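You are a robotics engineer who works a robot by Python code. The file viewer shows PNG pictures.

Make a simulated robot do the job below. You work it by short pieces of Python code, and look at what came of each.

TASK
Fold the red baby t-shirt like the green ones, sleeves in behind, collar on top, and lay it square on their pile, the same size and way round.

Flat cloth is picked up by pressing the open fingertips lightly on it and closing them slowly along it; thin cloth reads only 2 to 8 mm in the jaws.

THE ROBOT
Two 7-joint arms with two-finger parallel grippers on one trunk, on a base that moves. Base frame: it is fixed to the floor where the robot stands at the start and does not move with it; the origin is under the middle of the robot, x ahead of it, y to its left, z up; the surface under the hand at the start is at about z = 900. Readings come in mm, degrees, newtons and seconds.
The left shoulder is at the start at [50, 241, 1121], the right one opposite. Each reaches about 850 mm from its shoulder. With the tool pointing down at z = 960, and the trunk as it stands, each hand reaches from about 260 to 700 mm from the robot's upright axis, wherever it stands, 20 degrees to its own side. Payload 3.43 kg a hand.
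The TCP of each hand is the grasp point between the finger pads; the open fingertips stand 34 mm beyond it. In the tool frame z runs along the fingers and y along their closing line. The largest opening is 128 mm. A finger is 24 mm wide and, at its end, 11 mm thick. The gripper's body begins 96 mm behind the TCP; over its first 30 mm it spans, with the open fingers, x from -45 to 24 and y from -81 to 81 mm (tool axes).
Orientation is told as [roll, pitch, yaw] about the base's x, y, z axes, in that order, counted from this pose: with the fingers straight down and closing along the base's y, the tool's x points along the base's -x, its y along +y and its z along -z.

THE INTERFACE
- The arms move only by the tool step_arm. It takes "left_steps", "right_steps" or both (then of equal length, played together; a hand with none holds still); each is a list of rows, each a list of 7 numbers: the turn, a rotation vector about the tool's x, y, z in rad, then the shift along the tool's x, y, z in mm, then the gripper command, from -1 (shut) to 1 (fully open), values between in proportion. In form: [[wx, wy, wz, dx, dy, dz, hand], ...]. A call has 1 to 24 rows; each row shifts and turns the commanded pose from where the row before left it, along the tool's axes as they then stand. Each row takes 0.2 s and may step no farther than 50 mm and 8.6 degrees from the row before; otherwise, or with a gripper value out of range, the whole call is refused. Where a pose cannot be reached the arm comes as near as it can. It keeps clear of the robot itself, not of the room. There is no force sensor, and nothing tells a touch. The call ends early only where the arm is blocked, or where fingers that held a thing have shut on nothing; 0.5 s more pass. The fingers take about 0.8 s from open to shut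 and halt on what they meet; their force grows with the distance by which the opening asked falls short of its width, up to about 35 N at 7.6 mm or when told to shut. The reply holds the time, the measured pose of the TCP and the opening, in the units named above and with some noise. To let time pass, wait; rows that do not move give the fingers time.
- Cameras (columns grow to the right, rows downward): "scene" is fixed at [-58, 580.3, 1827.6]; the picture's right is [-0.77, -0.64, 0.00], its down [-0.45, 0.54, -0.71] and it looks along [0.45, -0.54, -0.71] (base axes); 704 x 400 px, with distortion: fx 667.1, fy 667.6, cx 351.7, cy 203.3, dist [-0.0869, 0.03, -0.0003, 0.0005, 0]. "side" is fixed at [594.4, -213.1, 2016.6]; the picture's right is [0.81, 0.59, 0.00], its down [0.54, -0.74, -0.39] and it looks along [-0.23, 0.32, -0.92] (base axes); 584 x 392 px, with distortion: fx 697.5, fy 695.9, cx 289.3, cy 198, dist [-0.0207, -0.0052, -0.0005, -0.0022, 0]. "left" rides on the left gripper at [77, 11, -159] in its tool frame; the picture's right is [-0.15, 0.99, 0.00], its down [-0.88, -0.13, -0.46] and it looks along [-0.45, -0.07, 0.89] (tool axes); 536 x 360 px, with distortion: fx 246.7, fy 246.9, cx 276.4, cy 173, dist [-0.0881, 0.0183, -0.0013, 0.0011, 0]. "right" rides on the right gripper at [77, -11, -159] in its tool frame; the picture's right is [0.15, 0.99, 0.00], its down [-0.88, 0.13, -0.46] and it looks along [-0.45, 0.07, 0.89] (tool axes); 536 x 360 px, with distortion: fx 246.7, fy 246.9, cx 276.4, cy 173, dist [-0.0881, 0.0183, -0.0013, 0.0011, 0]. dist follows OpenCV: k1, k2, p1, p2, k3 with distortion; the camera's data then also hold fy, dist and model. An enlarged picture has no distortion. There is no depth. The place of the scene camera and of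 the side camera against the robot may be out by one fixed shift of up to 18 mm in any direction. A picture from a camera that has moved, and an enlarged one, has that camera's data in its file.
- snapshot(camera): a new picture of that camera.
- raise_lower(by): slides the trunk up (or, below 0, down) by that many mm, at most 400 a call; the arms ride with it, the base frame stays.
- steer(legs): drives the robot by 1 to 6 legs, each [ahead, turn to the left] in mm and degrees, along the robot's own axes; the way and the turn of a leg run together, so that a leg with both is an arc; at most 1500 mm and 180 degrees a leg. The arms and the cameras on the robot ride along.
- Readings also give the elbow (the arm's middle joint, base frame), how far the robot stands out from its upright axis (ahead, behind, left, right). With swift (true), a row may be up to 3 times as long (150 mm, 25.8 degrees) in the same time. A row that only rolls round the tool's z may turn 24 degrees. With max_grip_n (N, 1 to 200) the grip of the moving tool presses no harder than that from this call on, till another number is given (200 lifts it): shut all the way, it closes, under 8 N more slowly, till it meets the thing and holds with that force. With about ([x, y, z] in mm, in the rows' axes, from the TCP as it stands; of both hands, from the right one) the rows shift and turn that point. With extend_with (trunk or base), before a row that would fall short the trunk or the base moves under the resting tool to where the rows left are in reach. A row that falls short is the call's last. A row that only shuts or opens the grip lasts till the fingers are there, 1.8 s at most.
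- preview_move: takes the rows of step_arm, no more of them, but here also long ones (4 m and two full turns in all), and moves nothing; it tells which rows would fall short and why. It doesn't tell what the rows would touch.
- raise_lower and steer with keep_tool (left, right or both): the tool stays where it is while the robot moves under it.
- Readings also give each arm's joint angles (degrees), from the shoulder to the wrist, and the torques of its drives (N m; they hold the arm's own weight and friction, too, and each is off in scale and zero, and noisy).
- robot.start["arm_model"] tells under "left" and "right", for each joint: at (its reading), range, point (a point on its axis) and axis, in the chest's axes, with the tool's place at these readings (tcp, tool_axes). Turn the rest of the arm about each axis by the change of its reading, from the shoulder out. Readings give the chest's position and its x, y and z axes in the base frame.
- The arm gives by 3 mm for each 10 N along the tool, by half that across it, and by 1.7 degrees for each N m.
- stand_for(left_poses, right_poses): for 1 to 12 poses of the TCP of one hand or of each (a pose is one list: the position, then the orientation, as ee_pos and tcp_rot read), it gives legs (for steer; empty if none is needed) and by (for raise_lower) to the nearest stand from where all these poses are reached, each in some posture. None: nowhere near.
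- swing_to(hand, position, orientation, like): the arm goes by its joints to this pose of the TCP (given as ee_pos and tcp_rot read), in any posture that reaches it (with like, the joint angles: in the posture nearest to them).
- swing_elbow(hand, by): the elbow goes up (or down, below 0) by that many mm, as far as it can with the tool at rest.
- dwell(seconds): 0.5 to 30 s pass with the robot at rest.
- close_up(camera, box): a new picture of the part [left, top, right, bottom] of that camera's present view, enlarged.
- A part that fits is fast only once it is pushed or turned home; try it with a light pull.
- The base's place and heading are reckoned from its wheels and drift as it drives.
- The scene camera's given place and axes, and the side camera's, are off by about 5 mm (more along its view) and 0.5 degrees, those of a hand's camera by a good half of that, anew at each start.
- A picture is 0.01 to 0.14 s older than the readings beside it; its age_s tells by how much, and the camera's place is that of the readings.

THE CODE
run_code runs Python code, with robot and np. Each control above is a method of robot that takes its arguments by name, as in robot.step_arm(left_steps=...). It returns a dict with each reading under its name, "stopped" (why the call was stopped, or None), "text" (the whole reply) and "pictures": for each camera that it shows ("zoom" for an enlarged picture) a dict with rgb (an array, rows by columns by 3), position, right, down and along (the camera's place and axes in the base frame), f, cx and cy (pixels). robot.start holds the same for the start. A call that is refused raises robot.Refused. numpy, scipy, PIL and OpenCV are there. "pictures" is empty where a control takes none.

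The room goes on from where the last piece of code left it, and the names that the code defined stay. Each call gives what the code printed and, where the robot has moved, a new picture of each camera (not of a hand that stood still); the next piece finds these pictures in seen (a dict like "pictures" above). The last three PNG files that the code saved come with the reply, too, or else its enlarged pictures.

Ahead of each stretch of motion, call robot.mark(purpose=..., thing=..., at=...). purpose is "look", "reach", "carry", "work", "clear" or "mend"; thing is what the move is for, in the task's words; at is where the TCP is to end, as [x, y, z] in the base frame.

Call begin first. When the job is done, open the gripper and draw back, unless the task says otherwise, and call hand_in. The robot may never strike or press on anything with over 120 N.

Request:
begin()

```text
The code runs in /workdir/runs/start0.
time: 0.0
left_ee_pos: [367.3, 243.9, 1139.7]
left_tcp_rot: [-0.1, -0.1, 0.1]
left_gripper_width: 128.0
left_joint angles: [151.5, 47.4, -119.8, 104.1, 131.7, -99.6, 49.6]
left_joint torques: [6.24, -5.54, 3.32, -2.78, -0.02, 0.02, -0.04]
left_elbow: [165.0, 458.0, 1312.0]
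right_ee_pos: [498.7, -101.1, 1162.6]
right_tcp_rot: [-0.1, -0.1, -0.1]
right_gripper_width: 128.0
right_joint angles: [138.0, 10.5, -122.5, 61.2, -40.2, 97.8, -139.8]
right_joint torques: [14.0, 1.17, 3.32, -5.08, 0.02, 0.17, 0.01]
right_elbow: [264.0, -281.0, 1343.0]
trunk travel left (down, up): [-292.0, 109.0]
robot x, y, heading: [-0.2, -0.1, -0.0]
stands out: [550.0, 280.0, 530.0, 360.0]
chest position: [-0.0, 0.0, 1121.1]
chest axes: [[1.0, 0.0, 0.0], [0.0, 1.0, 0.0], [0.0, 0.0, 1.0]]
at 0 s; pictures: scene, right, left, side
```

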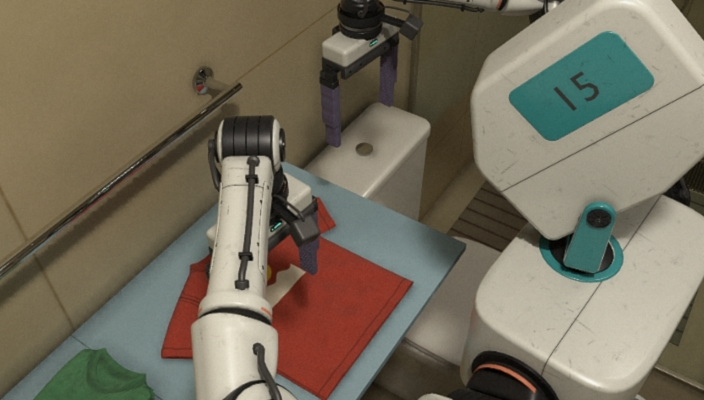

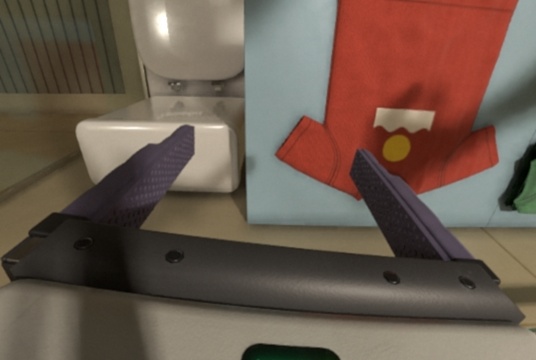

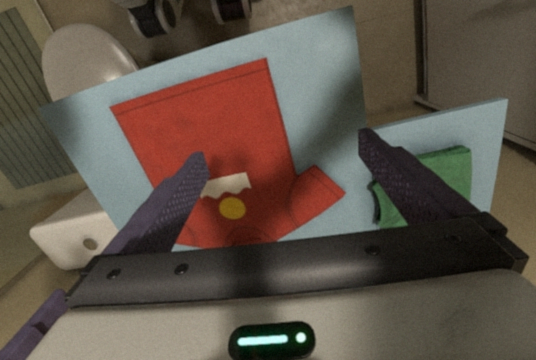

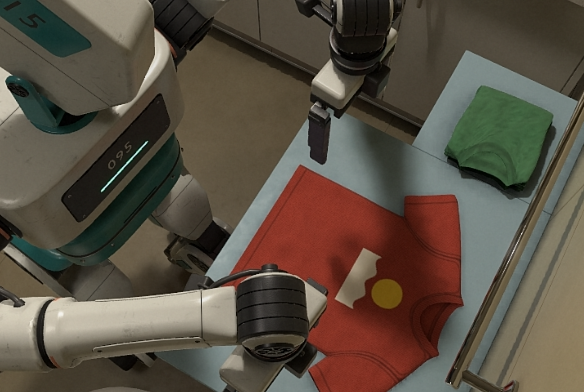

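```python
import numpy as np, cv2
from PIL import Image
print(robot.start.keys())
for k,v in robot.start['pictures'].items():
    print(k,{a:b for a,b in v.items() if a!='rgb'})
print(robot.start['arm_model'])
r=robot.close_up(camera='side',box=[425,65,584,215]); z1=r['pictures']['zoom']
print({a:b for a,b in z1.items() if a!='rgb'}, z1['rgb'].shape)
r=robot.close_up(camera='side',box=[200,140,500,392]); z2=r['pictures']['zoom']
r=robot.close_up(camera='scene',box=[10,310,190,400]); z3=r['pictures']['zoom']
```

```text
dict_keys(['stopped', 'text', 'time', 'left_ee_pos', 'left_tcp_rot', 'left_gripper_width', 'left_joint angles', 'left_joint torques', 'left_elbow', 'right_ee_pos', 'right_tcp_rot', 'right_gripper_width', 'right_joint angles', 'right_joint torques', 'right_elbow', 'trunk travel left (down, up)', 'robot x, y, heading', 'stands out', 'chest position', 'chest axes', 'pictures', 'arm_model'])
scene {'position': array([ -58. ,  580.3, 1827.6]), 'right': array([-0.7693, -0.6389,  0.    ]), 'down': array([-0.4516,  0.5439, -0.7072]), 'along': array([ 0.4518, -0.5441, -0.707 ]), 'f': 667.1, 'cx': 351.7, 'cy': 203.3, 'fy': 667.6, 'dist': array([-0.0869,  0.03  , -0.0003,  0.0005,  0.    ]), 'model': 'radial', 'age_s': 0.102}
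right {'position': array([ 420.4, -112.5, 1321. ]), 'right': array([-0.1444,  0.9895, -0.003 ]), 'down': array([0.8796, 0.1298, 0.4577]), 'along': array([ 0.4533,  0.0634, -0.8891]), 'f': 246.7, 'cx': 276.4, 'cy': 173.0, 'fy': 246.9, 'dist': array([-0.0881,  0.0183, -0.0013,  0.0011,  0.    ]), 'model': 'radial', 'age_s': 0.1}
left {'position': array([ 290.1,  255.6, 1298.7]), 'right': array([ 1.460e-01,  9.893e-01, -9.000e-04]), 'down': array([ 0.8799, -0.1295,  0.4571]), 'along': array([ 0.4521, -0.0675, -0.8894]), 'f': 246.7, 'cx': 276.4, 'cy': 173.0, 'fy': 246.9, 'dist': array([-0.0881,  0.0183, -0.0013,  0.0011,  0.    ]), 'model': 'radial', 'age_s': 0.12}
side {'position': array([ 594.4, -213.1, 2016.6]), 'right': array([0.8057, 0.5923, 0.    ]), 'down': array([ 0.5445, -0.7407, -0.3935]), 'along': array([-0.2331,  0.3171, -0.9193]), 'f': 697.5, 'cx': 289.3, 'cy': 198.0, 'fy': 695.9, 'dist': array([-0.0207, -0.0052, -0.0005, -0.0022,  0.    ]), 'model': 'radial', 'age_s': 0.093}
{'left': {'at': [151.47, 47.4, -119.77, 104.15, 131.68, -99.63, 49.58], 'range': [[-66.0, 170.0], [-23.0, 147.0], [-147.0, 147.0], [2.0, 144.0], [-164.0, 164.0], [-115.0, 115.0], [-172.0, 172.0]], 'point': [[50.0, 176.8, 0.0], [50.0, 241.2, 0.0], [80.1, 309.6, 55.3], [165.1, 457.6, 190.8], [236.4, 397.0, 220.2], [366.9, 244.1, 254.7], [367.0, 244.0, 199.7]], 'axis': [[0.0, -1.0, 0.0], [-0.8785, 0.0, 0.4777], [-0.3233, -0.7361, -0.5947], [0.588, 0.3361, -0.7357], [-0.6399, 0.7496, -0.169], [-0.7605, -0.6493, -0.0006], [-0.0016, 0.0009, 1.0]], 'slides': [False, False, False, False, False, False, False], 'tcp': [367.3, 243.9, 18.7], 'tool_axes': [[-1.0, -0.0013, -0.0015], [-0.0013, 1.0, -0.0009], [0.0016, -0.0009, -1.0]]}, 'right': {'at': [137.96, 10.49, -122.52, 61.19, -40.24, 97.81, -139.81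], 'range': [[-66.0, 170.0], [-23.0, 147.0], [-147.0, 147.0], [2.0, 144.0], [-164.0, 164.0], [-115.0, 115.0], [-172.0, 172.0]], 'point': [[50.0, -176.7, 0.0], [50.0, -241.1, 0.0], [111.2, -258.1, 67.9], [264.2, -281.0, 221.5], [343.6, -230.8, 249.7], [498.0, -100.5, 277.5], [498.2, -100.7, 222.5]], 'axis': [[0.0, -1.0, 0.0], [0.7427, 0.0, -0.6697], [0.6585, -0.182, 0.7303], [-0.5607, 0.5287, 0.6373], [0.7572, 0.6388, 0.1363], [-0.6444, 0.7647, -0.0034], [0.0025, -0.0024, -1.0]], 'slides': [False, False, False, False, False, False, False], 'tcp': [498.6, -101.1, 41.5], 'tool_axes': [[-1.0, 0.0012, -0.0025], [0.0012, 1.0, -0.0024], [0.0025, -0.0024, -1.0]]}}
{'position': array([ 594.4, -213.1, 2016.6]), 'right': array([0.8057, 0.5923, 0.    ]), 'down': array([ 0.5445, -0.7407, -0.3935]), 'along': array([-0.2331,  0.3171, -0.9193]), 'f': 1804.8, 'cx': -188.1, 'cy': 346.9, 'age_s': 0.093} (391, 584, 3)
at 0 s; pictures: 002_zoom.png, 003_zoom.png, 004_zoom.png
```

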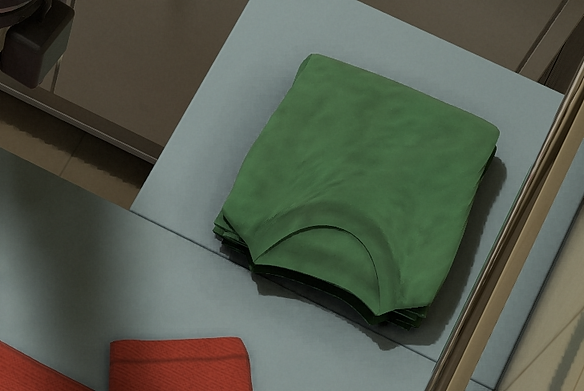

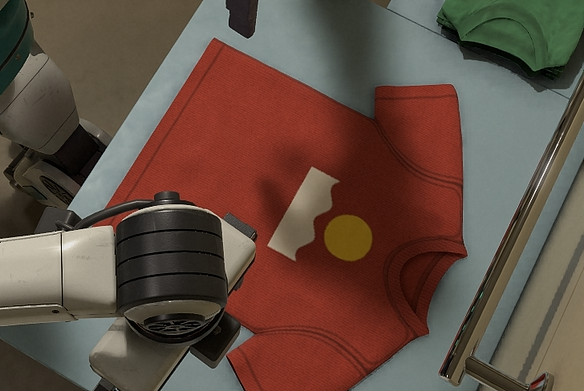

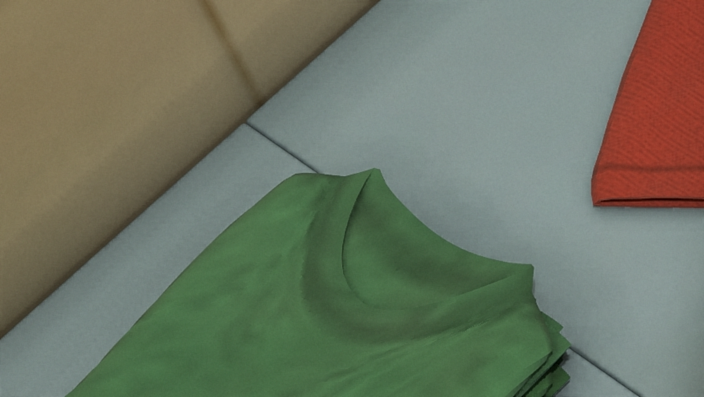

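```python
def K(c):
    return np.array([[c['f'],0,c['cx']],[0,c.get('fy',c['f']),c['cy']],[0,0,1.]])
def Rm(c): return np.array([c['right'],c['down'],c['along']],float)
def proj(c,P):
    P=np.asarray(P,float); sh=P.shape[:-1]
    Q=(P.reshape(-1,3)-c['position'])@Rm(c).T
    x=Q[:,0]/Q[:,2]; y=Q[:,1]/Q[:,2]
    if 'dist' in c:
        k1,k2,p1,p2,k3=c['dist']; r2=x*x+y*y; rad=1+k1*r2+k2*r2**2+k3*r2**3
        x,y=x*rad+2*p1*x*y+p2*(r2+2*x*x), y*rad+p1*(r2+2*y*y)+2*p2*x*y
    u=c['f']*x+c['cx']; v=c.get('fy',c['f'])*y+c['cy']
    u[Q[:,2]<=0]=-1e4
    return np.stack([u,v],-1).reshape(*sh,2)
def ray(c,uv):
    d=np.array(c.get('dist',np.zeros(5)),float)
    p=cv2.undistortPointsIter(np.array(uv,float).reshape(-1,1,2),K(c),d,None,None,(cv2.TERM_CRITERIA_COUNT|cv2.TERM_CRITERIA_EPS,100,1e-9)).reshape(2)
    v=np.array([p[0],p[1],1])@Rm(c); return v/np.linalg.norm(v)
def onz(c,uv,z):
    d=ray(c,uv); return c['position']+d*(z-c['position'][2])/d[2]
def tri(*obs):
    A=np.zeros((3,3));b=np.zeros(3)
    for c,uv in obs:
        d=ray(c,uv);M=np.eye(3)-np.outer(d,d);A+=M;b+=M@c['position']
    P=np.linalg.solve(A,b)
    return P,[float(np.linalg.norm(np.cross(P-c['position'],ray(c,uv)))) for c,uv in obs]
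def top(c,z,xr=(200,760),yr=(-200,700),s=1.2,grid=50,name=None):
    # picture: up = +x, left = +y
    xs=xr[1]-np.arange(int((xr[1]-xr[0])*s))/s; ys=yr[1]-np.arange(int((yr[1]-yr[0])*s))/s
    X,Y=np.meshgrid(xs,ys,indexing='ij'); P=np.stack([X,Y,np.full_like(X,z)],-1)
    uv=proj(c,P).astype(np.float32)
    im=cv2.remap(np.ascontiguousarray(c['rgb']),uv[...,0],uv[...,1],cv2.INTER_CUBIC)
    if grid:
        ov=im.copy()
        for x in range(int(np.ceil(xr[0]/grid))*grid,xr[1]+1,grid):
            r=int(round((xr[1]-x)*s)); cv2.line(ov,(0,r),(im.shape[1],r),(255,255,255),1)
            cv2.putText(im,str(x),(2,r-2),0,0.4,(255,255,0),1);cv2.putText(ov,str(x),(2,r-2),0,0.4,(255,255,0),1)
        for y in range(int(np.ceil(yr[0]/grid))*grid,yr[1]+1,grid):
            q=int(round((yr[1]-y)*s)); cv2.line(ov,(q,0),(q,im.shape[0]),(255,255,255),1)
            cv2.putText(im,str(y),(q+2,12),0,0.4,(255,255,0),1);cv2.putText(ov,str(y),(q+2,12),0,0.4,(255,255,0),1)
        im=cv2.addWeighted(im,0.8,ov,0.2,0)
    if name: Image.fromarray(im).save(name)
    return im
S0=robot.start['pictures']
top(S0['side'],900,name='t_side.png');top(S0['left'],900,name='t_left.png');top(S0['right'],900,name='t_right.png')
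```

```text
at 0 s; pictures: t_side.png, t_left.png, t_right.png
```

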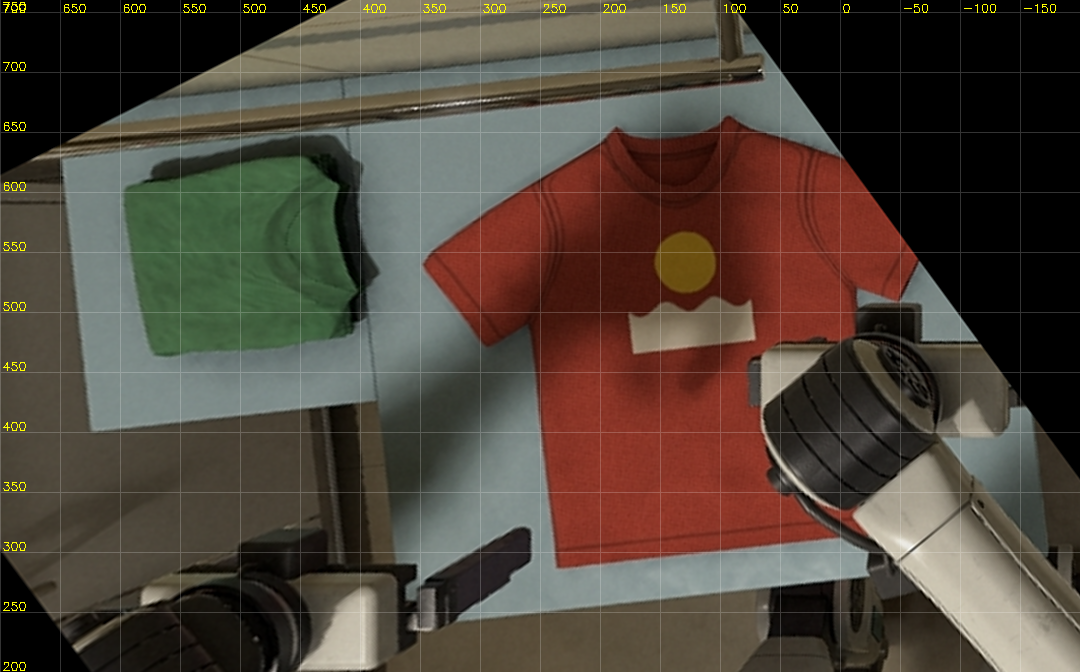

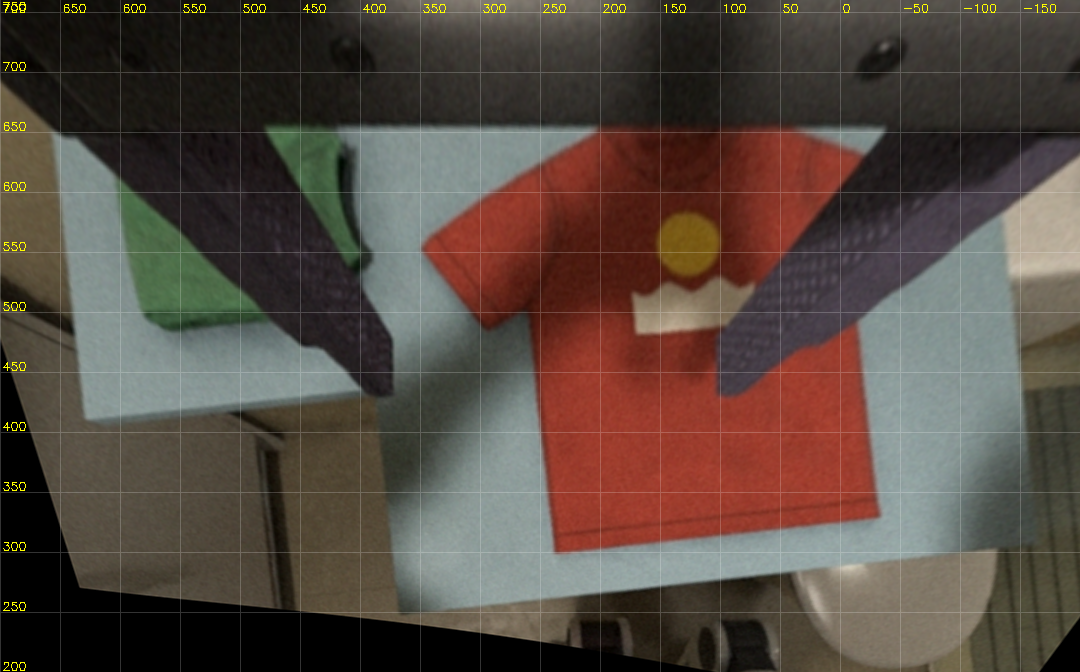

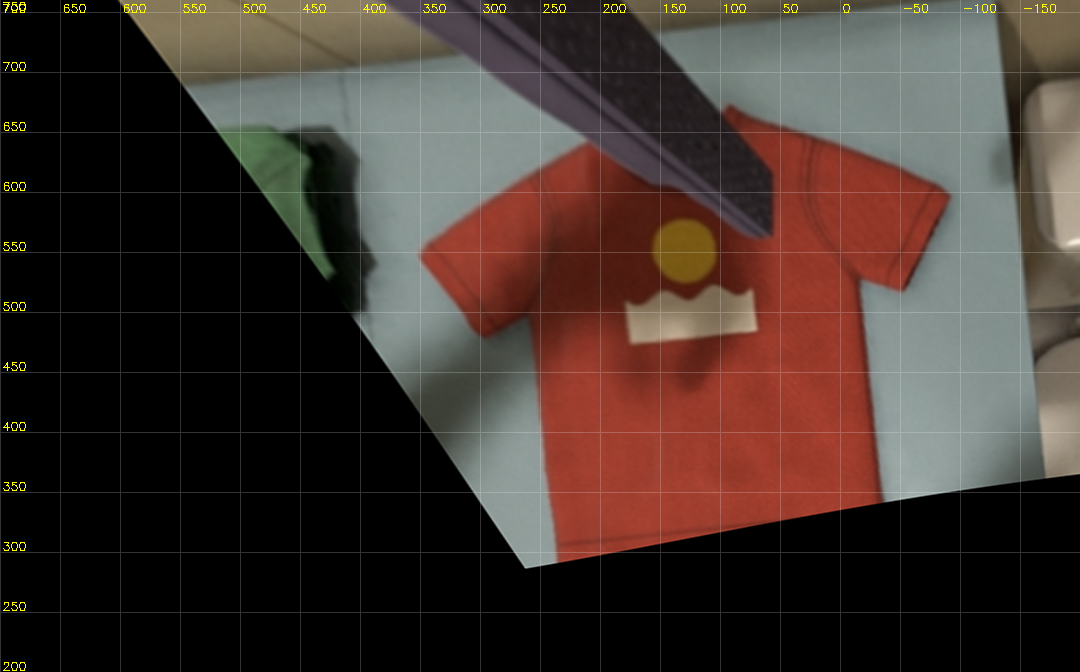

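```python
zl=robot.close_up(camera='left',box=[330,110,510,260])['pictures']['zoom']
zr=robot.close_up(camera='right',box=[400,110,536,240])['pictures']['zoom']
zs=robot.close_up(camera='scene',box=[0,150,480,400])['pictures']['zoom']
```

```text
at 0 s; pictures: 005_zoom.png, 006_zoom.png, 007_zoom.png
```

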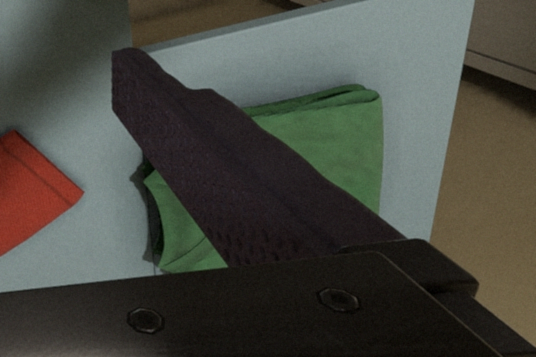

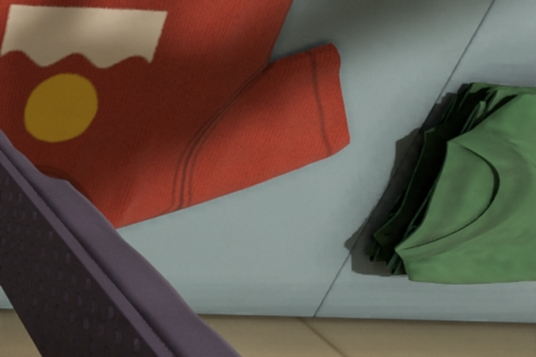

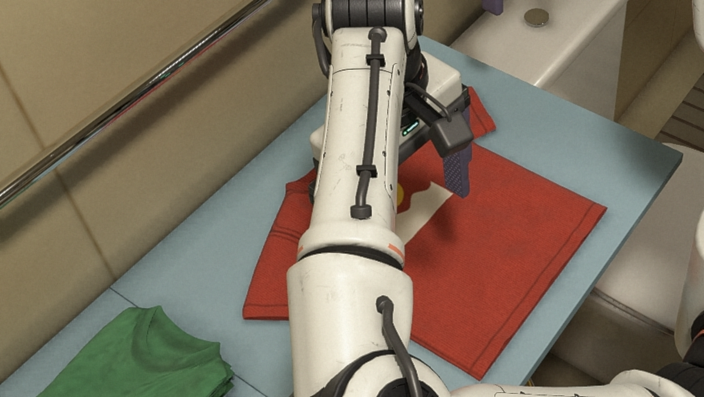

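```python
za=robot.close_up(camera='side',box=[440,135,538,201])['pictures']['zoom']
zb=robot.close_up(camera='side',box=[465,75,563,141])['pictures']['zoom']
zc=robot.close_up(camera='scene',box=[60,335,175,400])['pictures']['zoom']
```

```text
at 0 s; pictures: 008_zoom.png, 009_zoom.png, 010_zoom.png
```

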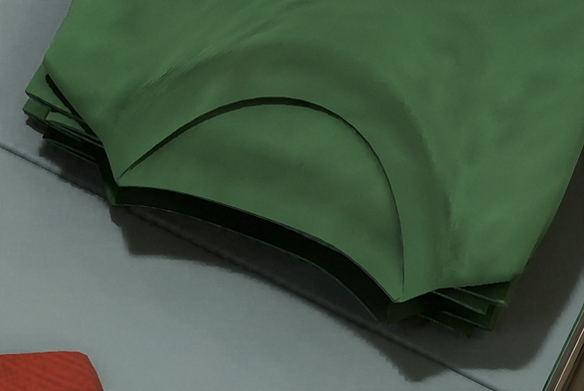

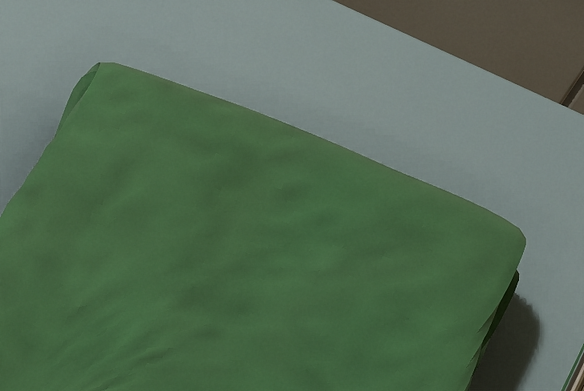

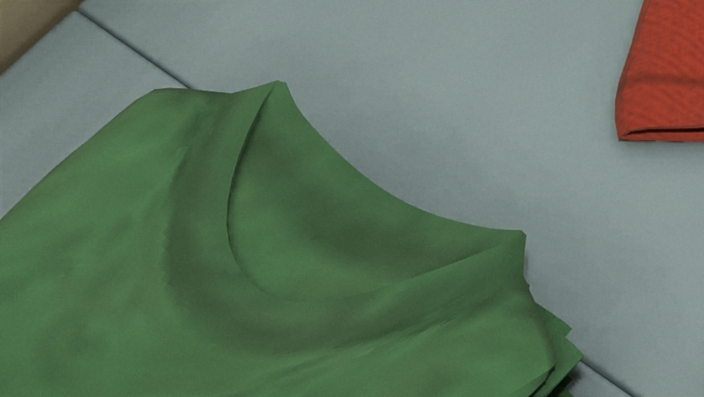

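```python
# shared points
pts={
 'sleeveL_tip':[(zl,(84,193)),(zr,(350,143)),(zs,(243,318)),(z2,(456,85))],
 'sleeveL_low':[(zl,(15,130)),(zr,(335,43)),(z2,(376,87))],
 'hemL':[(S0['left'],(266,58)),(zs,(480,380)),(z2,(216,38))],
 'hemR':[(S0['left'],(110,106)),(zs,(607,207))],
 'tableNR':[(S0['left'],(40,105)),(zs,(683,152))],
 'seamwall':[(zr,(314,317)),(zs,(111,288))],
 'sun':[(S0['left'],(232,208)),(zr,(61,108)),(z2,(348,238))],
 'gcollar_near':[(zl,(146,181)),(zr,(448,140)),(zc,(523,233)),(za,(117,183))],
 'gcollar_far':[(zr,(396,249)),(zc,(279,82)),(za,(401,301))],
}
for k,o in pts.items():
    P,e=tri(*o); print(k,P.round(1),np.round(e,1),[onz(c,uv,900).round(0)[:2].tolist() for c,uv in o])
```

```text
sleeveL_tip [542.5 341.4 913.7] [5.8 2.3 6.6 2.5] [[555.0, 350.0], [547.0, 353.0], [547.0, 333.0], [544.0, 350.0]]
sleeveL_low [476.7 291.6 910.9] [4.9 2.1 3.9] [[486.0, 296.0], [478.0, 299.0], [472.0, 294.0]]
hemL [294.2 232.1 913.2] [8.8 8.4 0.4] [[300.0, 238.0], [294.0, 221.0], [290.0, 237.0]]
hemR [332.4 -57.  878.6] [9.1 9.1] [[329.0, -30.0], [326.0, -53.0]]
tableNR [ 310.1 -204.7  867.2] [10.2 10.2] [[305.0, -157.0], [304.0, -190.0]]
seamwall [694.1 405.6 907. ] [4.5 4.5] [[704.0, 418.0], [694.0, 404.0]]
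sun [547.2 127.5 909.4] [4.3 2.2 4.4] [[557.0, 127.0], [551.0, 131.0], [543.0, 129.0]]
gcollar_near [522.1 381.5 937. ] [7.4 4.1 5.6 0.7] [[550.0, 403.0], [534.0, 423.0], [542.0, 369.0], [519.0, 402.0]]
gcollar_far [606.4 392.7 939.7] [2.7 3.6 2.9] [[629.0, 445.0], [632.0, 383.0], [607.0, 419.0]]
at 0 s; pictures: none, as the robot has not moved
```

```python
zd=robot.close_up(camera='scene',box=[150,50,290,150])['pictures']['zoom']
ze=robot.close_up(camera='side',box=[420,300,560,392])['pictures']['zoom']
zf=robot.close_up(camera='left',box=[30,0,380,240])['pictures']['zoom']
```

```text
at 0 s; pictures: 011_zoom.png, 012_zoom.png, 013_zoom.png
```

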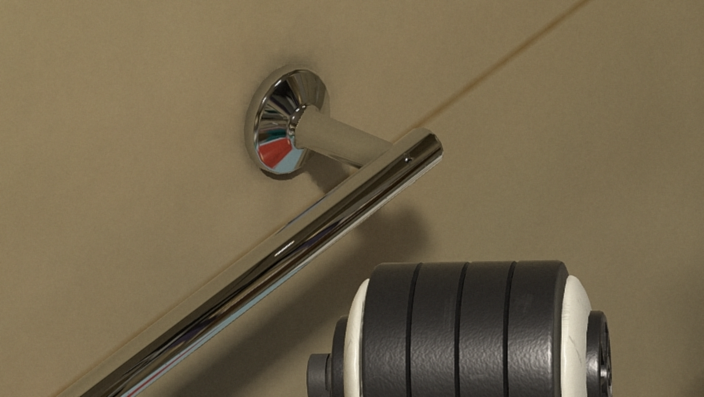

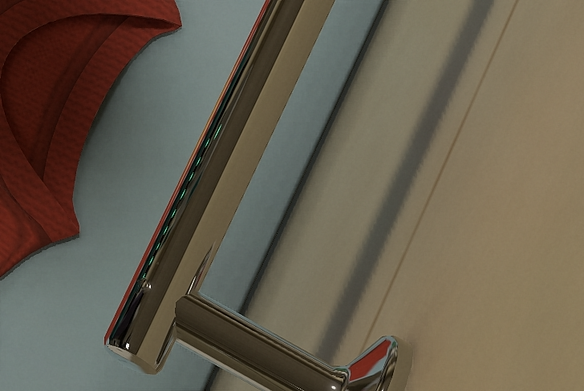

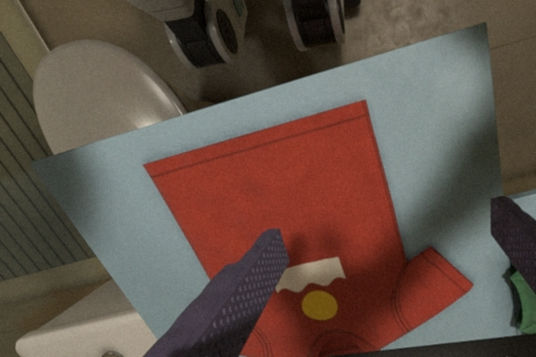

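```python
zg=robot.close_up(camera='right',box=[240,0,536,230])['pictures']['zoom']
zh=robot.close_up(camera='side',box=[280,170,490,392])['pictures']['zoom']
zi=robot.close_up(camera='left',box=[180,140,360,260])['pictures']['zoom']
print(tri((zd,(431,142)),(ze,(133,358))))
print(tri((zd,(290,122)),(ze,(372,385))))
```

```text
(array([ 676.09656547,   -7.57165872, 1185.18409262]), [2.3034221112209687, 2.3034221112208653])
(array([ 732.27132337,   23.72355832, 1187.86528586]), [4.14317759404484, 4.143177594044712])
at 0 s; pictures: 014_zoom.png, 015_zoom.png, 016_zoom.png
```

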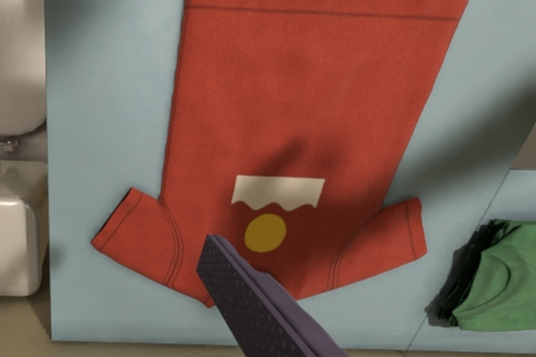

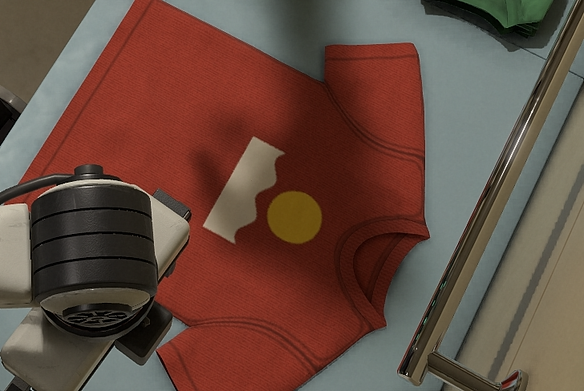

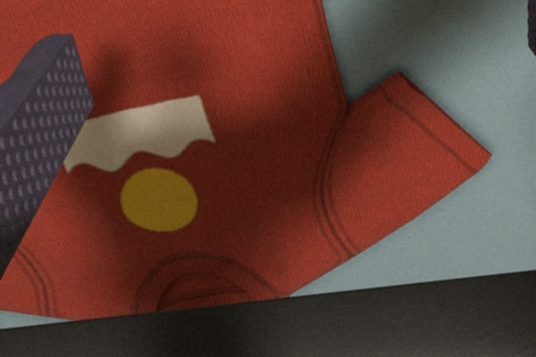

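```python
from scipy.optimize import least_squares
from scipy.spatial.transform import Rotation as Ro
O={ # name: (height class, [(cam, pic, uv)])
 'slL_tip':('s',[('left',zi,(491,155)),('right',zr,(350,143)),('scene',zs,(243,318)),('side',zh,(415,44))]),
 'slL_low':('s',[('left',zi,(400,72)),('right',zr,(335,43)),('side',zh,(326,45))]),
 'pitL':('s',[('left',zi,(347,106)),('right',zr,(270,63)),('side',zh,(325,82))]),
 'hemL':('s',[('left',zf,(366,100)),('scene',zs,(480,380)),('side',z2,(216,38))]),
 'hemR':('s',[('left',zf,(143,165)),('scene',zs,(607,207))]),
 'tabNR':('t',[('left',zf,(32,162)),('scene',zs,(683,152))]),
 'seamwall':('t',[('right',zr,(314,317)),('scene',zs,(111,288))]),
 'sun':('s',[('left',zi,(159,200)),('right',zr,(61,108)),('side',zh,(294.5,217))]),
 'prL':('s',[('left',zi,(200,96)),('right',zg,(324,178)),('side',zh,(254,137))]),
 'prR':('s',[('right',zg,(237,175)),('side',zh,(203,227))]),
 'slR_low':('s',[('right',zg,(132,187)),('side',zh,(157,350)),('scene',zs,(495,129))]),
 'colR':('s',[('right',zg,(210,308)),('side',zh,(386,326))]),
 'colL':('s',[('scene',zs,(287,184)),('side',zh,(430,238))]),
 'gcn':('f',[('left',zl,(146,181)),('right',zr,(448,140)),('scene',zc,(523,233)),('side',za,(117,183))]),
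 'gcf':('f',[('right',zr,(396,249)),('scene',zc,(279,82)),('side',za,(401,301))]),
 'rail':('f',[('scene',zd,(431,142)),('side',ze,(133,358))]),
 'stNL':('t',[('left',S0['left'],(508,98)),('side',S0['side'],(467,50))]),
}
cams=['scene','side','left','right']
def corr(c,p):
    c=dict(c);R=Ro.from_rotvec(p[3:]).as_matrix()
    c['position']=np.array(c['position'])+p[:3]
    for k in('right','down','along'): c[k]=R@np.array(c[k])
    return c
names=list(O)
P0=np.array([tri(*[(c,uv) for _,c,uv in O[n][1]])[0] for n in names])
def res(x):
    cp={k:x[6*i:6*i+6] for i,k in enumerate(cams)};zt=x[24];P=x[25:].reshape(-1,3);r=[]
    for n,p in zip(names,P):
        for k,c,uv in O[n][1]:
            cc=corr(c,cp[k]); e=(proj(cc,p)-uv)/c['f']*np.linalg.norm(p-cc['position'])
            r+=list(e/1.2)
        if O[n][0]=='s': r.append((p[2]-zt-3)/1.0)
        if O[n][0]=='t': r.append((p[2]-zt)/0.7)
    for k in cams:
        fx=k in('scene','side')
        r+=list(cp[k][:3]/(10 if fx else 2.5))+list(cp[k][3:]/np.radians(0.5 if fx else 0.3))
    r.append((zt-900)/6)
    return np.array(r)
sol=least_squares(res,np.r_[np.zeros(24),900,P0.ravel()],loss='soft_l1')
CP={k:sol.x[6*i:6*i+6] for i,k in enumerate(cams)}
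for k in cams: print(k,CP[k][:3].round(1),np.degrees(CP[k][3:]).round(2))
print('zt',sol.x[24],'rms',np.sqrt(np.mean(sol.fun**2)))
PT={n:p for n,p in zip(names,sol.x[25:].reshape(-1,3))}
for n in names: print(n,PT[n].round(1))
print('slR_tip',onz(corr(zg,CP['right']),(91,242),903).round(1),'pitR',onz(corr(zg,CP['right']),(160,198),903).round(1))
top(corr(z1,CP['side']),938,xr=(420,700),yr=(350,660),s=3,grid=20,name='pile.png')
top(corr(S0['side'],CP['side']),903,xr=(230,760),yr=(-200,700),s=1.3,name='t_side.png');
```

```text
scene [-4.4  5.3 -7.8] [ 0.35 -0.7  -0.18]
side [ 3.1 -5.4 -1.7] [ 0.24 -0.14  0.13]
left [-0.9 -0.6  2. ] [-0.46  0.49 -0.12]
right [ 1.   0.6 -1.8] [-0.    0.01  0.03]
zt 902.6805694570555 rms 0.6634973892065358
slL_tip [545.8 344.8 906.2]
slL_low [477.6 291.5 906.4]
pitL [497.4 257.  905.6]
hemL [295.8 234.8 905.1]
hemR [325.4 -35.  905.8]
tabNR [ 303.  -167.5  902.6]
seamwall [700.7 412.9 902.6]
sun [548.7 126.1 906.5]
prL [473.5 169.1 906.3]
prR [484.7  67.5 905.7]
slR_low [516.5 -49.5 905.4]
colR [669.6  91.3 905.7]
colL [659.5 185.1 905.1]
gcn [526.4 385.6 928.8]
gcf [611.8 398.8 933.5]
rail [ 682.8   -6.4 1177. ]
stNL [406.1 621.8 902.5]
slR_tip [595.  -89.7 903. ] pitR [525.4 -14.9 903. ]
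at 0 s; pictures: pile.png, t_side.png
```

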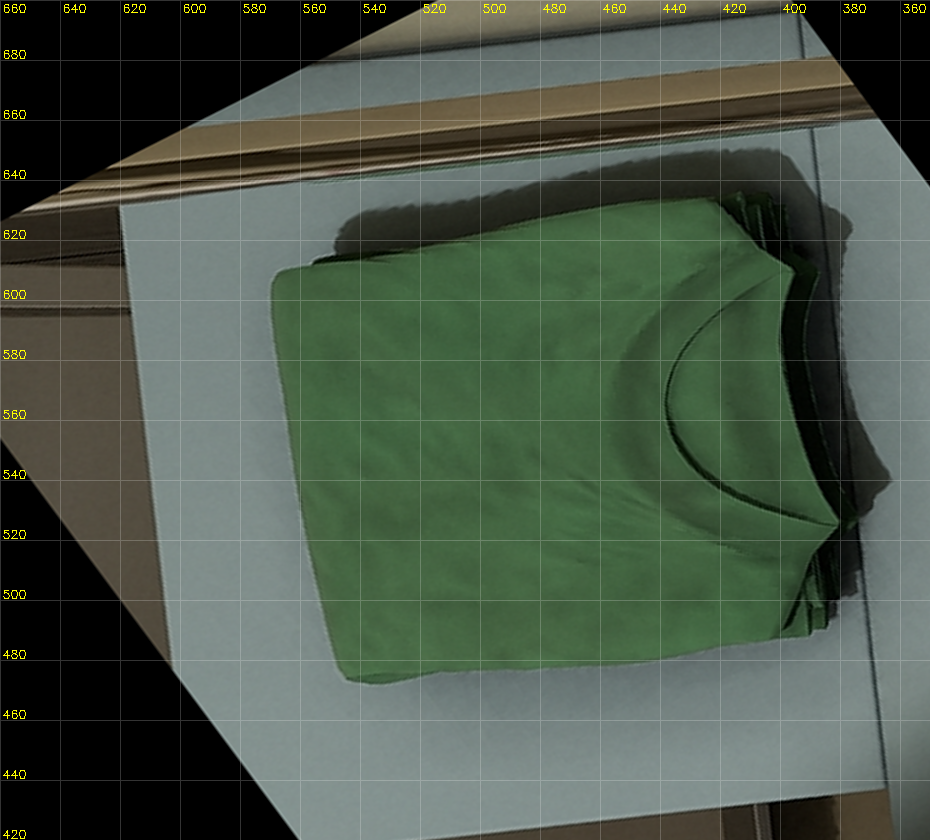

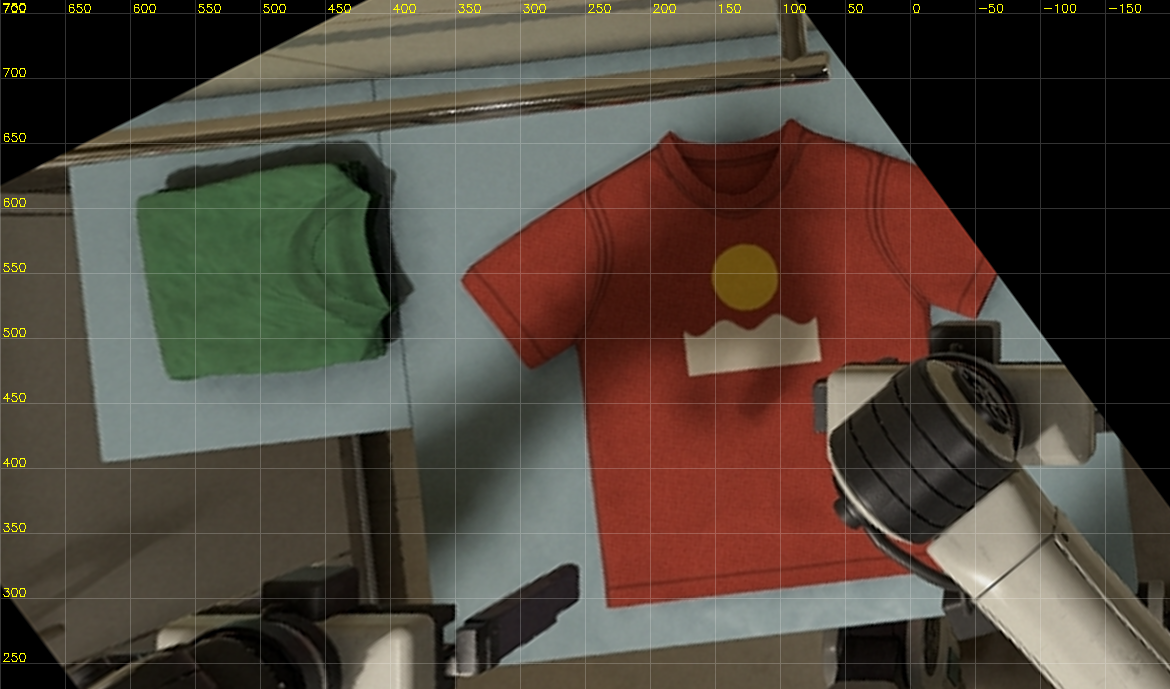

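```python
_=robot.close_up(camera='side',box=[270,0,430,170])
_=robot.close_up(camera='scene',box=[290,0,450,160])
_=robot.close_up(camera='left',box=[0,0,536,140])
```

```text
at 0 s; pictures: 017_zoom.png, 018_zoom.png, 019_zoom.png
```

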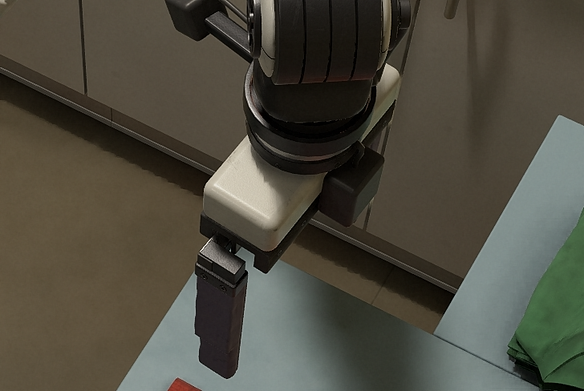

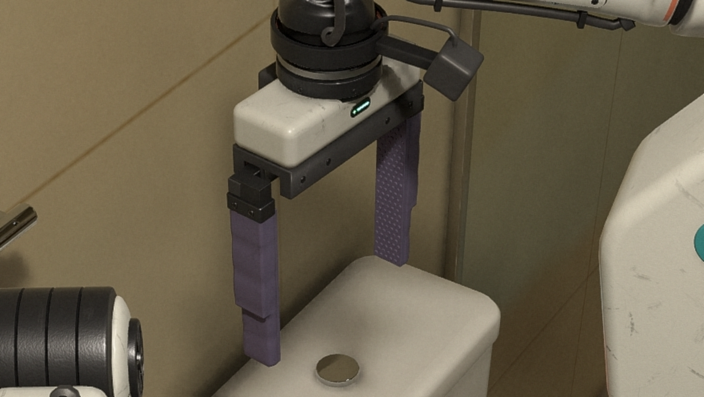

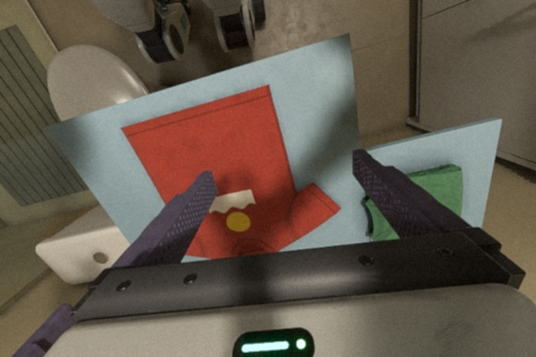

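```python
top(S0['side'],0,xr=(-500,900),yr=(-500,1400),s=0.55,grid=100,name='f_side.png')
top(S0['left'],0,xr=(-500,900),yr=(-900,1400),s=0.5,grid=100,name='f_left.png')
top(S0['left'],420,xr=(-400,900),yr=(-900,1100),s=0.55,grid=100,name='f_left2.png');
```

```text
at 0 s; pictures: f_side.png, f_left.png, f_left2.png
```

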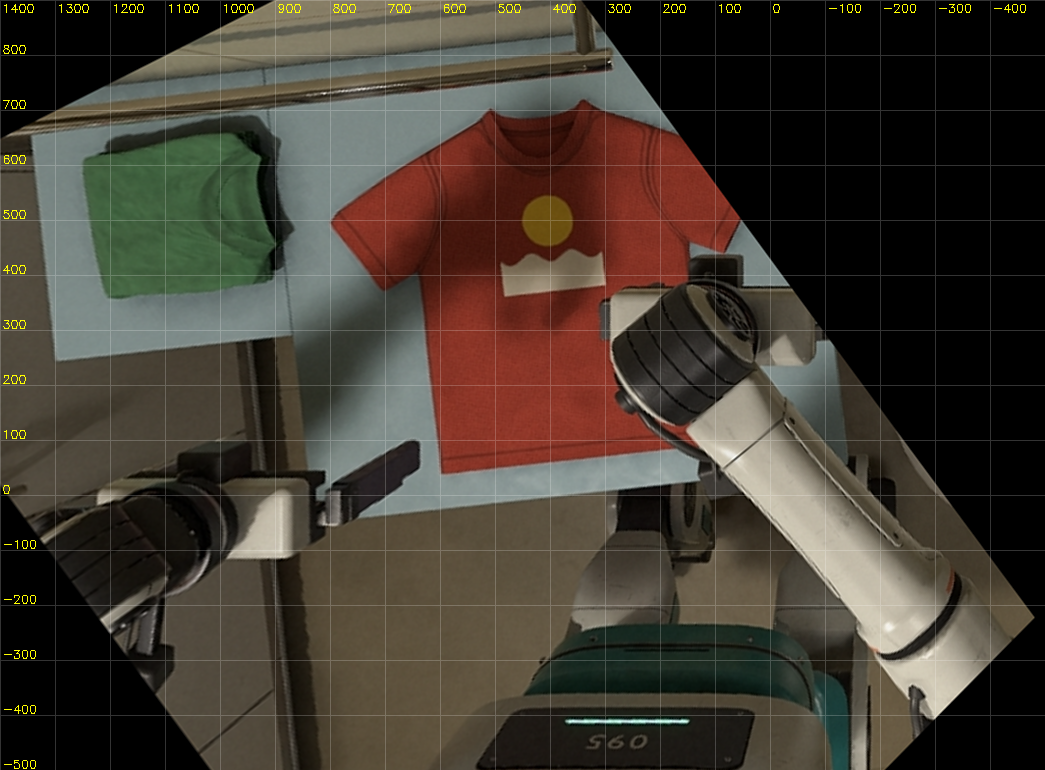

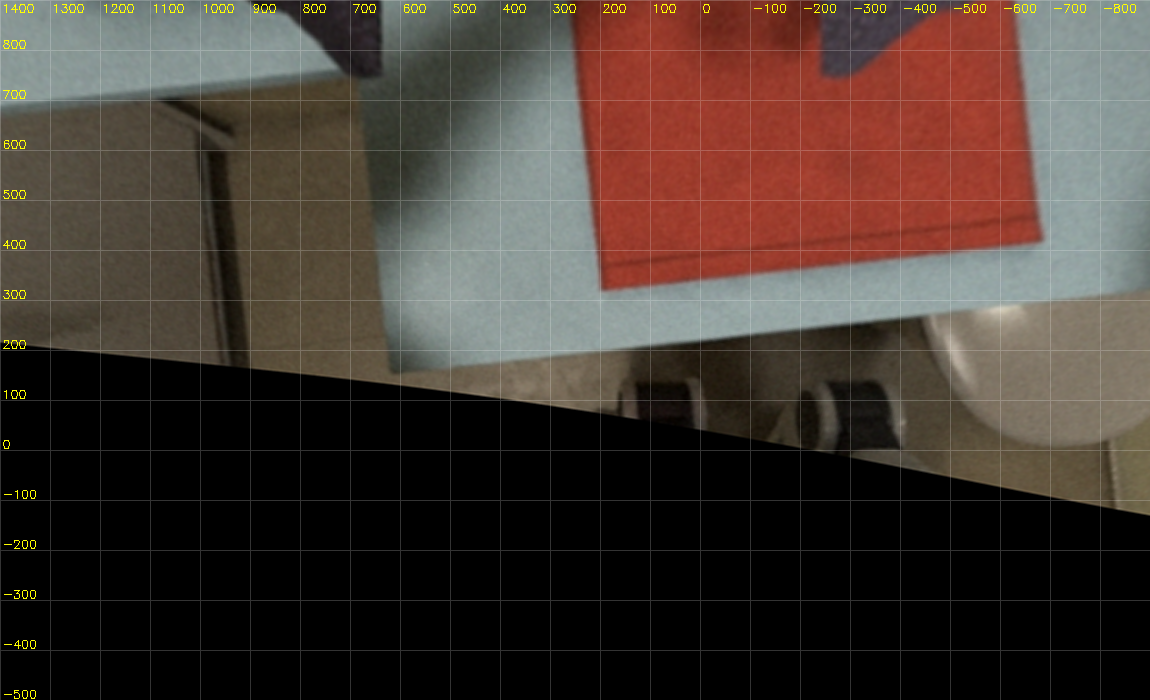

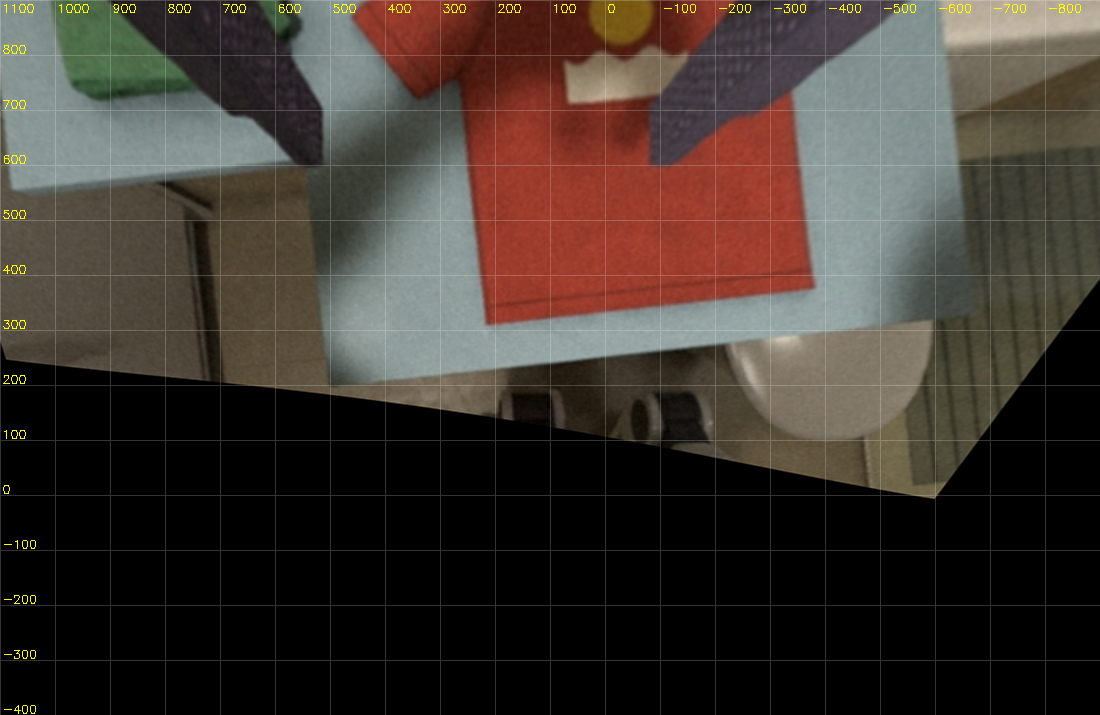

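```python
R0=np.diag([-1.,1,-1])
def Rz(a): return Ro.from_euler('z',a,degrees=True).as_matrix()
def Ry(a): return Ro.from_euler('y',a,degrees=True).as_matrix()
def Rx(a): return Ro.from_euler('x',a,degrees=True).as_matrix()
def rpy2R(r): return Ro.from_euler('xyz',r,degrees=True).as_matrix()@R0
def R2rpy(R): return Ro.from_matrix(R@R0.T).as_euler('xyz',degrees=True)
AM=robot.start['arm_model']
def fk(h,q,chest=np.array([0,0,1121.1]),hd=0):
    m=AM[h];R=np.eye(3);t=np.zeros(3);pts=[];ax=[]
    for a,p,q0,qi in zip(m['axis'],m['point'],m['at'],q):
        a=np.array(a,float);a/=np.linalg.norm(a);p=np.array(p,float)
        pts.append(R@p+t);ax.append(R@a)
        Ri=Ro.from_rotvec(a*np.radians(qi-q0)).as_matrix()
        t=R@(p-Ri@p)+t;R=R@Ri
    B=Rz(hd)
    return B@(R@np.array(m['tcp'])+t)+chest, B@R@np.array(m['tool_axes']).T, np.array(pts)@B.T+chest, np.array(ax)@B.T
def ik(h,p,R,q0,chest=np.array([0,0,1121.1]),hd=0,it=60):
    q=np.array(q0,float);rg=np.array(AM[h]['range'])
    for i in range(it):
        pp,RR,pts,ax=fk(h,q,chest,hd)
        e=np.r_[(p-pp)/300,Ro.from_matrix(R@RR.T).as_rotvec()]
        if np.linalg.norm(e)<1e-3: break
        J=np.r_[np.cross(ax,pp-pts).T/300,ax.T]
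        w=np.ones(7)
        for _ in range(2):
            Jw=J*w;dq=w*(Jw.T@np.linalg.solve(Jw@Jw.T+2e-3*np.eye(6),e));dq=np.degrees(dq)
            w[((q<=rg[:,0]+1)&(dq<0))|((q>=rg[:,1]-1)&(dq>0))]=0
        dq*=min(1,12/np.abs(dq).max());q=np.clip(q+dq,rg[:,0]+1,rg[:,1]-1)
    return q,np.linalg.norm(p-pp),np.degrees(np.linalg.norm(e[3:])),pts
TH=6.2;U=Rz(TH)@[1,0,0];V=Rz(TH)@[0,1,0];Z=np.array([0,0,1.]);H0=np.array([310.6,100,0]);ZT=902.
def W(u,v,z): return H0+u*U+v*V+(ZT+z)*Z
def UV(p): p=np.array(p)-H0; return np.array([p@U,p@V,p[2]-ZT])
def ori(fw=0,lean=0,yaw=0):
    # fw: fingers point toward the wall by that much; lean: the wrist leans toward +v; yaw about the tool
    return Rz(TH)@Rx(-lean)@Ry(-fw)@Rz(yaw)@R0
def tcp(tip,R): return tip-34*R[:,2]
for n in PT: print(n,UV(PT[n]).round(0))
for p in [(474,545),(608,569),(634,422),(488,392),(526,381),(610,396)]: print('pile',UV([*p,932]).round(0))
for h,u,fw in(('left',320,12),('right',14,0)):
    q=AM[h]['at']
    for v,z,f in((73,0,fw),(0,120,fw*2),(-60,150,fw*2),(-73,0,fw),(60,150,fw*2),(130,0,fw)):
        R=ori(f);q,e,er,pts=ik(h,tcp(W(u,v,z),R),R,q);print(h,v,z,q.round(),round(e,1),round(er,1),pts[3].round(),pts[5].round())
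```

```text
slL_tip [260. 218.   4.]
slL_low [187. 172.   4.]
pitL [203. 136.   4.]
hemL [ -0. 136.   3.]
hemR [   0. -136.    4.]
tabNR [ -36. -265.    1.]
seamwall [422. 269.   1.]
sun [240.   0.   4.]
prL [169.  51.   4.]
prR [170. -51.   4.]
slR_low [ 189. -171.    3.]
colR [356. -47.   4.]
colL [356.  47.   3.]
gcn [245. 261.  27.]
gcf [332. 265.  32.]
rail [ 359. -146.  275.]
stNL [151. 508.   1.]
pile [211. 425.  30.]
pile [346. 434.  30.]
pile [356. 285.  30.]
pile [208. 271.  30.]
pile [244. 256.  30.]
pile [330. 262.  30.]
left 73 0 [ 115.   25. -127.   72.  112.  -66.   44.] 0.1 0.0 [ 316.  356. 1232.] [ 565.  201. 1166.]
left 0 120 [ 127.   18. -124.   76.  110.  -68.   56.] 0.0 0.0 [ 295.  321. 1295.] [ 520.  123. 1269.]
left -60 150 [ 127.    8. -120.   64.  113.  -73.   55.] 0.2 0.0 [ 304.  266. 1298.] [ 526.   63. 1299.]
left -73 0 [ 109.    3. -122.   53.  115.  -71.   50.] 0.1 0.0 [ 347.  239. 1213.] [ 581.   56. 1166.]
left 60 150 [ 131.   26. -124.   78.  110.  -71.   49.] 0.1 0.0 [ 272.  362. 1302.] [ 513.  182. 1299.]
left 130 0 [ 117.   32. -128.   74.  111.  -66.   39.] 0.0 0.0 [ 298.  392. 1232.] [ 559.  258. 1166.]
right 73 0 [ 124.  -22. -110.   79.  -49.   68.  -99.] 0.0 0.0 [ 286. -108. 1273.] [ 317.  174. 1172.]
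right 0 120 [ 134.   -6. -103.   87.  -44.   80. -104.] 0.0 0.0 [ 273. -192. 1332.] [ 324.  101. 1292.]
right -60 150 [ 137.    5. -102.   94.  -43.   83. -106.] 0.1 0.0 [ 265. -251. 1345.] [ 331.   42. 1322.]
right -73 0 [ 127.    3. -115.  107.  -57.   62.  -99.] 0.1 0.0 [ 303. -241. 1302.] [ 332.   29. 1172.]
right 60 150 [ 135.  -17.  -99.   70.  -42.   87. -105.] 0.1 0.0 [ 259. -134. 1324.] [ 318.  161. 1322.]
right 130 0 [ 99. -22. -88.  73. -82.  88. -88.] 26.1 4.1 [ 317. -107. 1206.] [ 319.  192. 1172.]
at 0 s; pictures: none, as the robot has not moved
```

```python
from scipy.spatial.transform import Slerp
from scipy.interpolate import PchipInterpolator
LAST=robot.start
CMD={h:[np.array(LAST[h+'_ee_pos'],float),rpy2R(LAST[h+'_tcp_rot']),128.] for h in('left','right')}
def tipof(h): return CMD[h][0]+34*CMD[h][1][:,2]
def path(h,wps):
    # wps: (row index, tip, R, opening); smooth through them from the commanded pose
    T=[0]+[w[0] for w in wps];P=[tipof(h)]+[w[1] for w in wps];Rs=[CMD[h][1]]+[w[2] for w in wps];G=[CMD[h][2]]+[w[3] for w in wps]
    t=np.arange(1,T[-1]+1);r0=Ro.from_matrix(Rs[0])
    rv=np.array([(Ro.from_matrix(R)*r0.inv()).as_rotvec() for R in Rs])
    Pi=PchipInterpolator(T,np.array(P))(t);Ri=PchipInterpolator(T,rv)(t);Gi=np.interp(t,T,G)
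    out=[]
    for p,r,g in zip(Pi,Ri,Gi):
        R=(Ro.from_rotvec(r)*r0).as_matrix();out.append([tcp(p,R),R,float(g)])
    return out
def rows(h,poses):
    p,R,_=CMD[h];o=[]
    for p2,R2,g in poses:
        o.append([*Ro.from_matrix(R.T@R2).as_rotvec().tolist(),*(R.T@(p2-p)).tolist(),float(np.clip(g/64-1,-1,1))]);p,R=p2,R2
    return o
_b=lambda xs,ys,zs:np.array([[x,y,z] for x in xs for y in ys for z in zs],float)
HP=np.r_[_b([-13,13],[-30,30],np.arange(-96,35,8)),_b([-45,24],[-81,-40,0,40,81],np.arange(-150,-95,6)),_b([60,100],[-30,30],[-185,-165,-145]),
  np.array([[48*np.cos(a),48*np.sin(a),z] for a in np.arange(0,6.28,.3) for z in(-150,-165,-180,-195)])]
def clear(poses):
    dr=dw=1e9
    for p,R,g in poses:
        Q=HP@R.T+p-H0;u=Q@U;z=Q[:,2];w=p-236*R[:,2]-H0
        dr=min(dr,np.hypot(u-358,z-1180).min()-9,np.hypot(w@U-358,w[2]-1180)-9-66);dw=min(dw,422-u.max())
    return round(dr),round(dw)
def show(r):
    for h in('left','right'):
        p=np.array(r[h+'_ee_pos']);R=rpy2R(r[h+'_tcp_rot'])
        print(h,'tip uvz',UV(p+34*R[:,2]).round(1),'err',(p-CMD[h][0]).round(1),'rot err',np.degrees(Ro.from_matrix(R@CMD[h][1].T).as_rotvec()).round(1),'w',r[h+'_gripper_width'],'q',np.round(r[h+'_joint angles']).tolist(),'tq',list(r[h+'_joint torques']))
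    print('t',r['time'],'stopped',r['stopped'],'chest',r['chest position'],'base',r['robot x, y, heading'])
def go(L=None,R=None,preview=False,**kw):
    global LAST
    ps={h:(w if isinstance(w[0],list) else path(h,w)) for h,w in(('left',L),('right',R)) if w is not None}
    a={h+'_steps':rows(h,p) for h,p in ps.items()}
    if preview:
        for h in ps:
            x=np.array(a[h+'_steps']);print(h,'rail/wall',clear(ps[h]),'max step',np.linalg.norm(x[:,3:6],axis=1).max().round(1),np.degrees(np.linalg.norm(x[:,:3],axis=1).max()).round(1))
        print(robot.preview_move(**a)['text']);return ps
    r=robot.step_arm(**a,**kw)
    for h in ps: CMD[h]=list(ps[h][-1])
    LAST=r;show(r)
    if r['stopped']: print(r['text'])
    return r
VF=-73;UF=319;UN=12
L=[(7,W(170,75,150),ori(8),90),(13,W(295,-50,60),ori(13),50),(17,W(UF,VF,22),ori(12),42)]
R=[(7,W(50,-170,150),ori(0),90),(13,W(15,-90,60),ori(0),50),(17,W(UN,VF,22),ori(0),42)]
go(L,R,preview=True);print(UV(tipof('left')),UV(tipof('right')))
```

```text
left rail/wall (20, 86) max step 39.2 1.8
right rail/wall (168, 227) max step 24.0 1.4
every row is in reach
[ 71.96216619 136.86944925 203.70010357] [ 165.33359684 -220.30393222  226.60010357]
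at 0 s; pictures: scene, side
```

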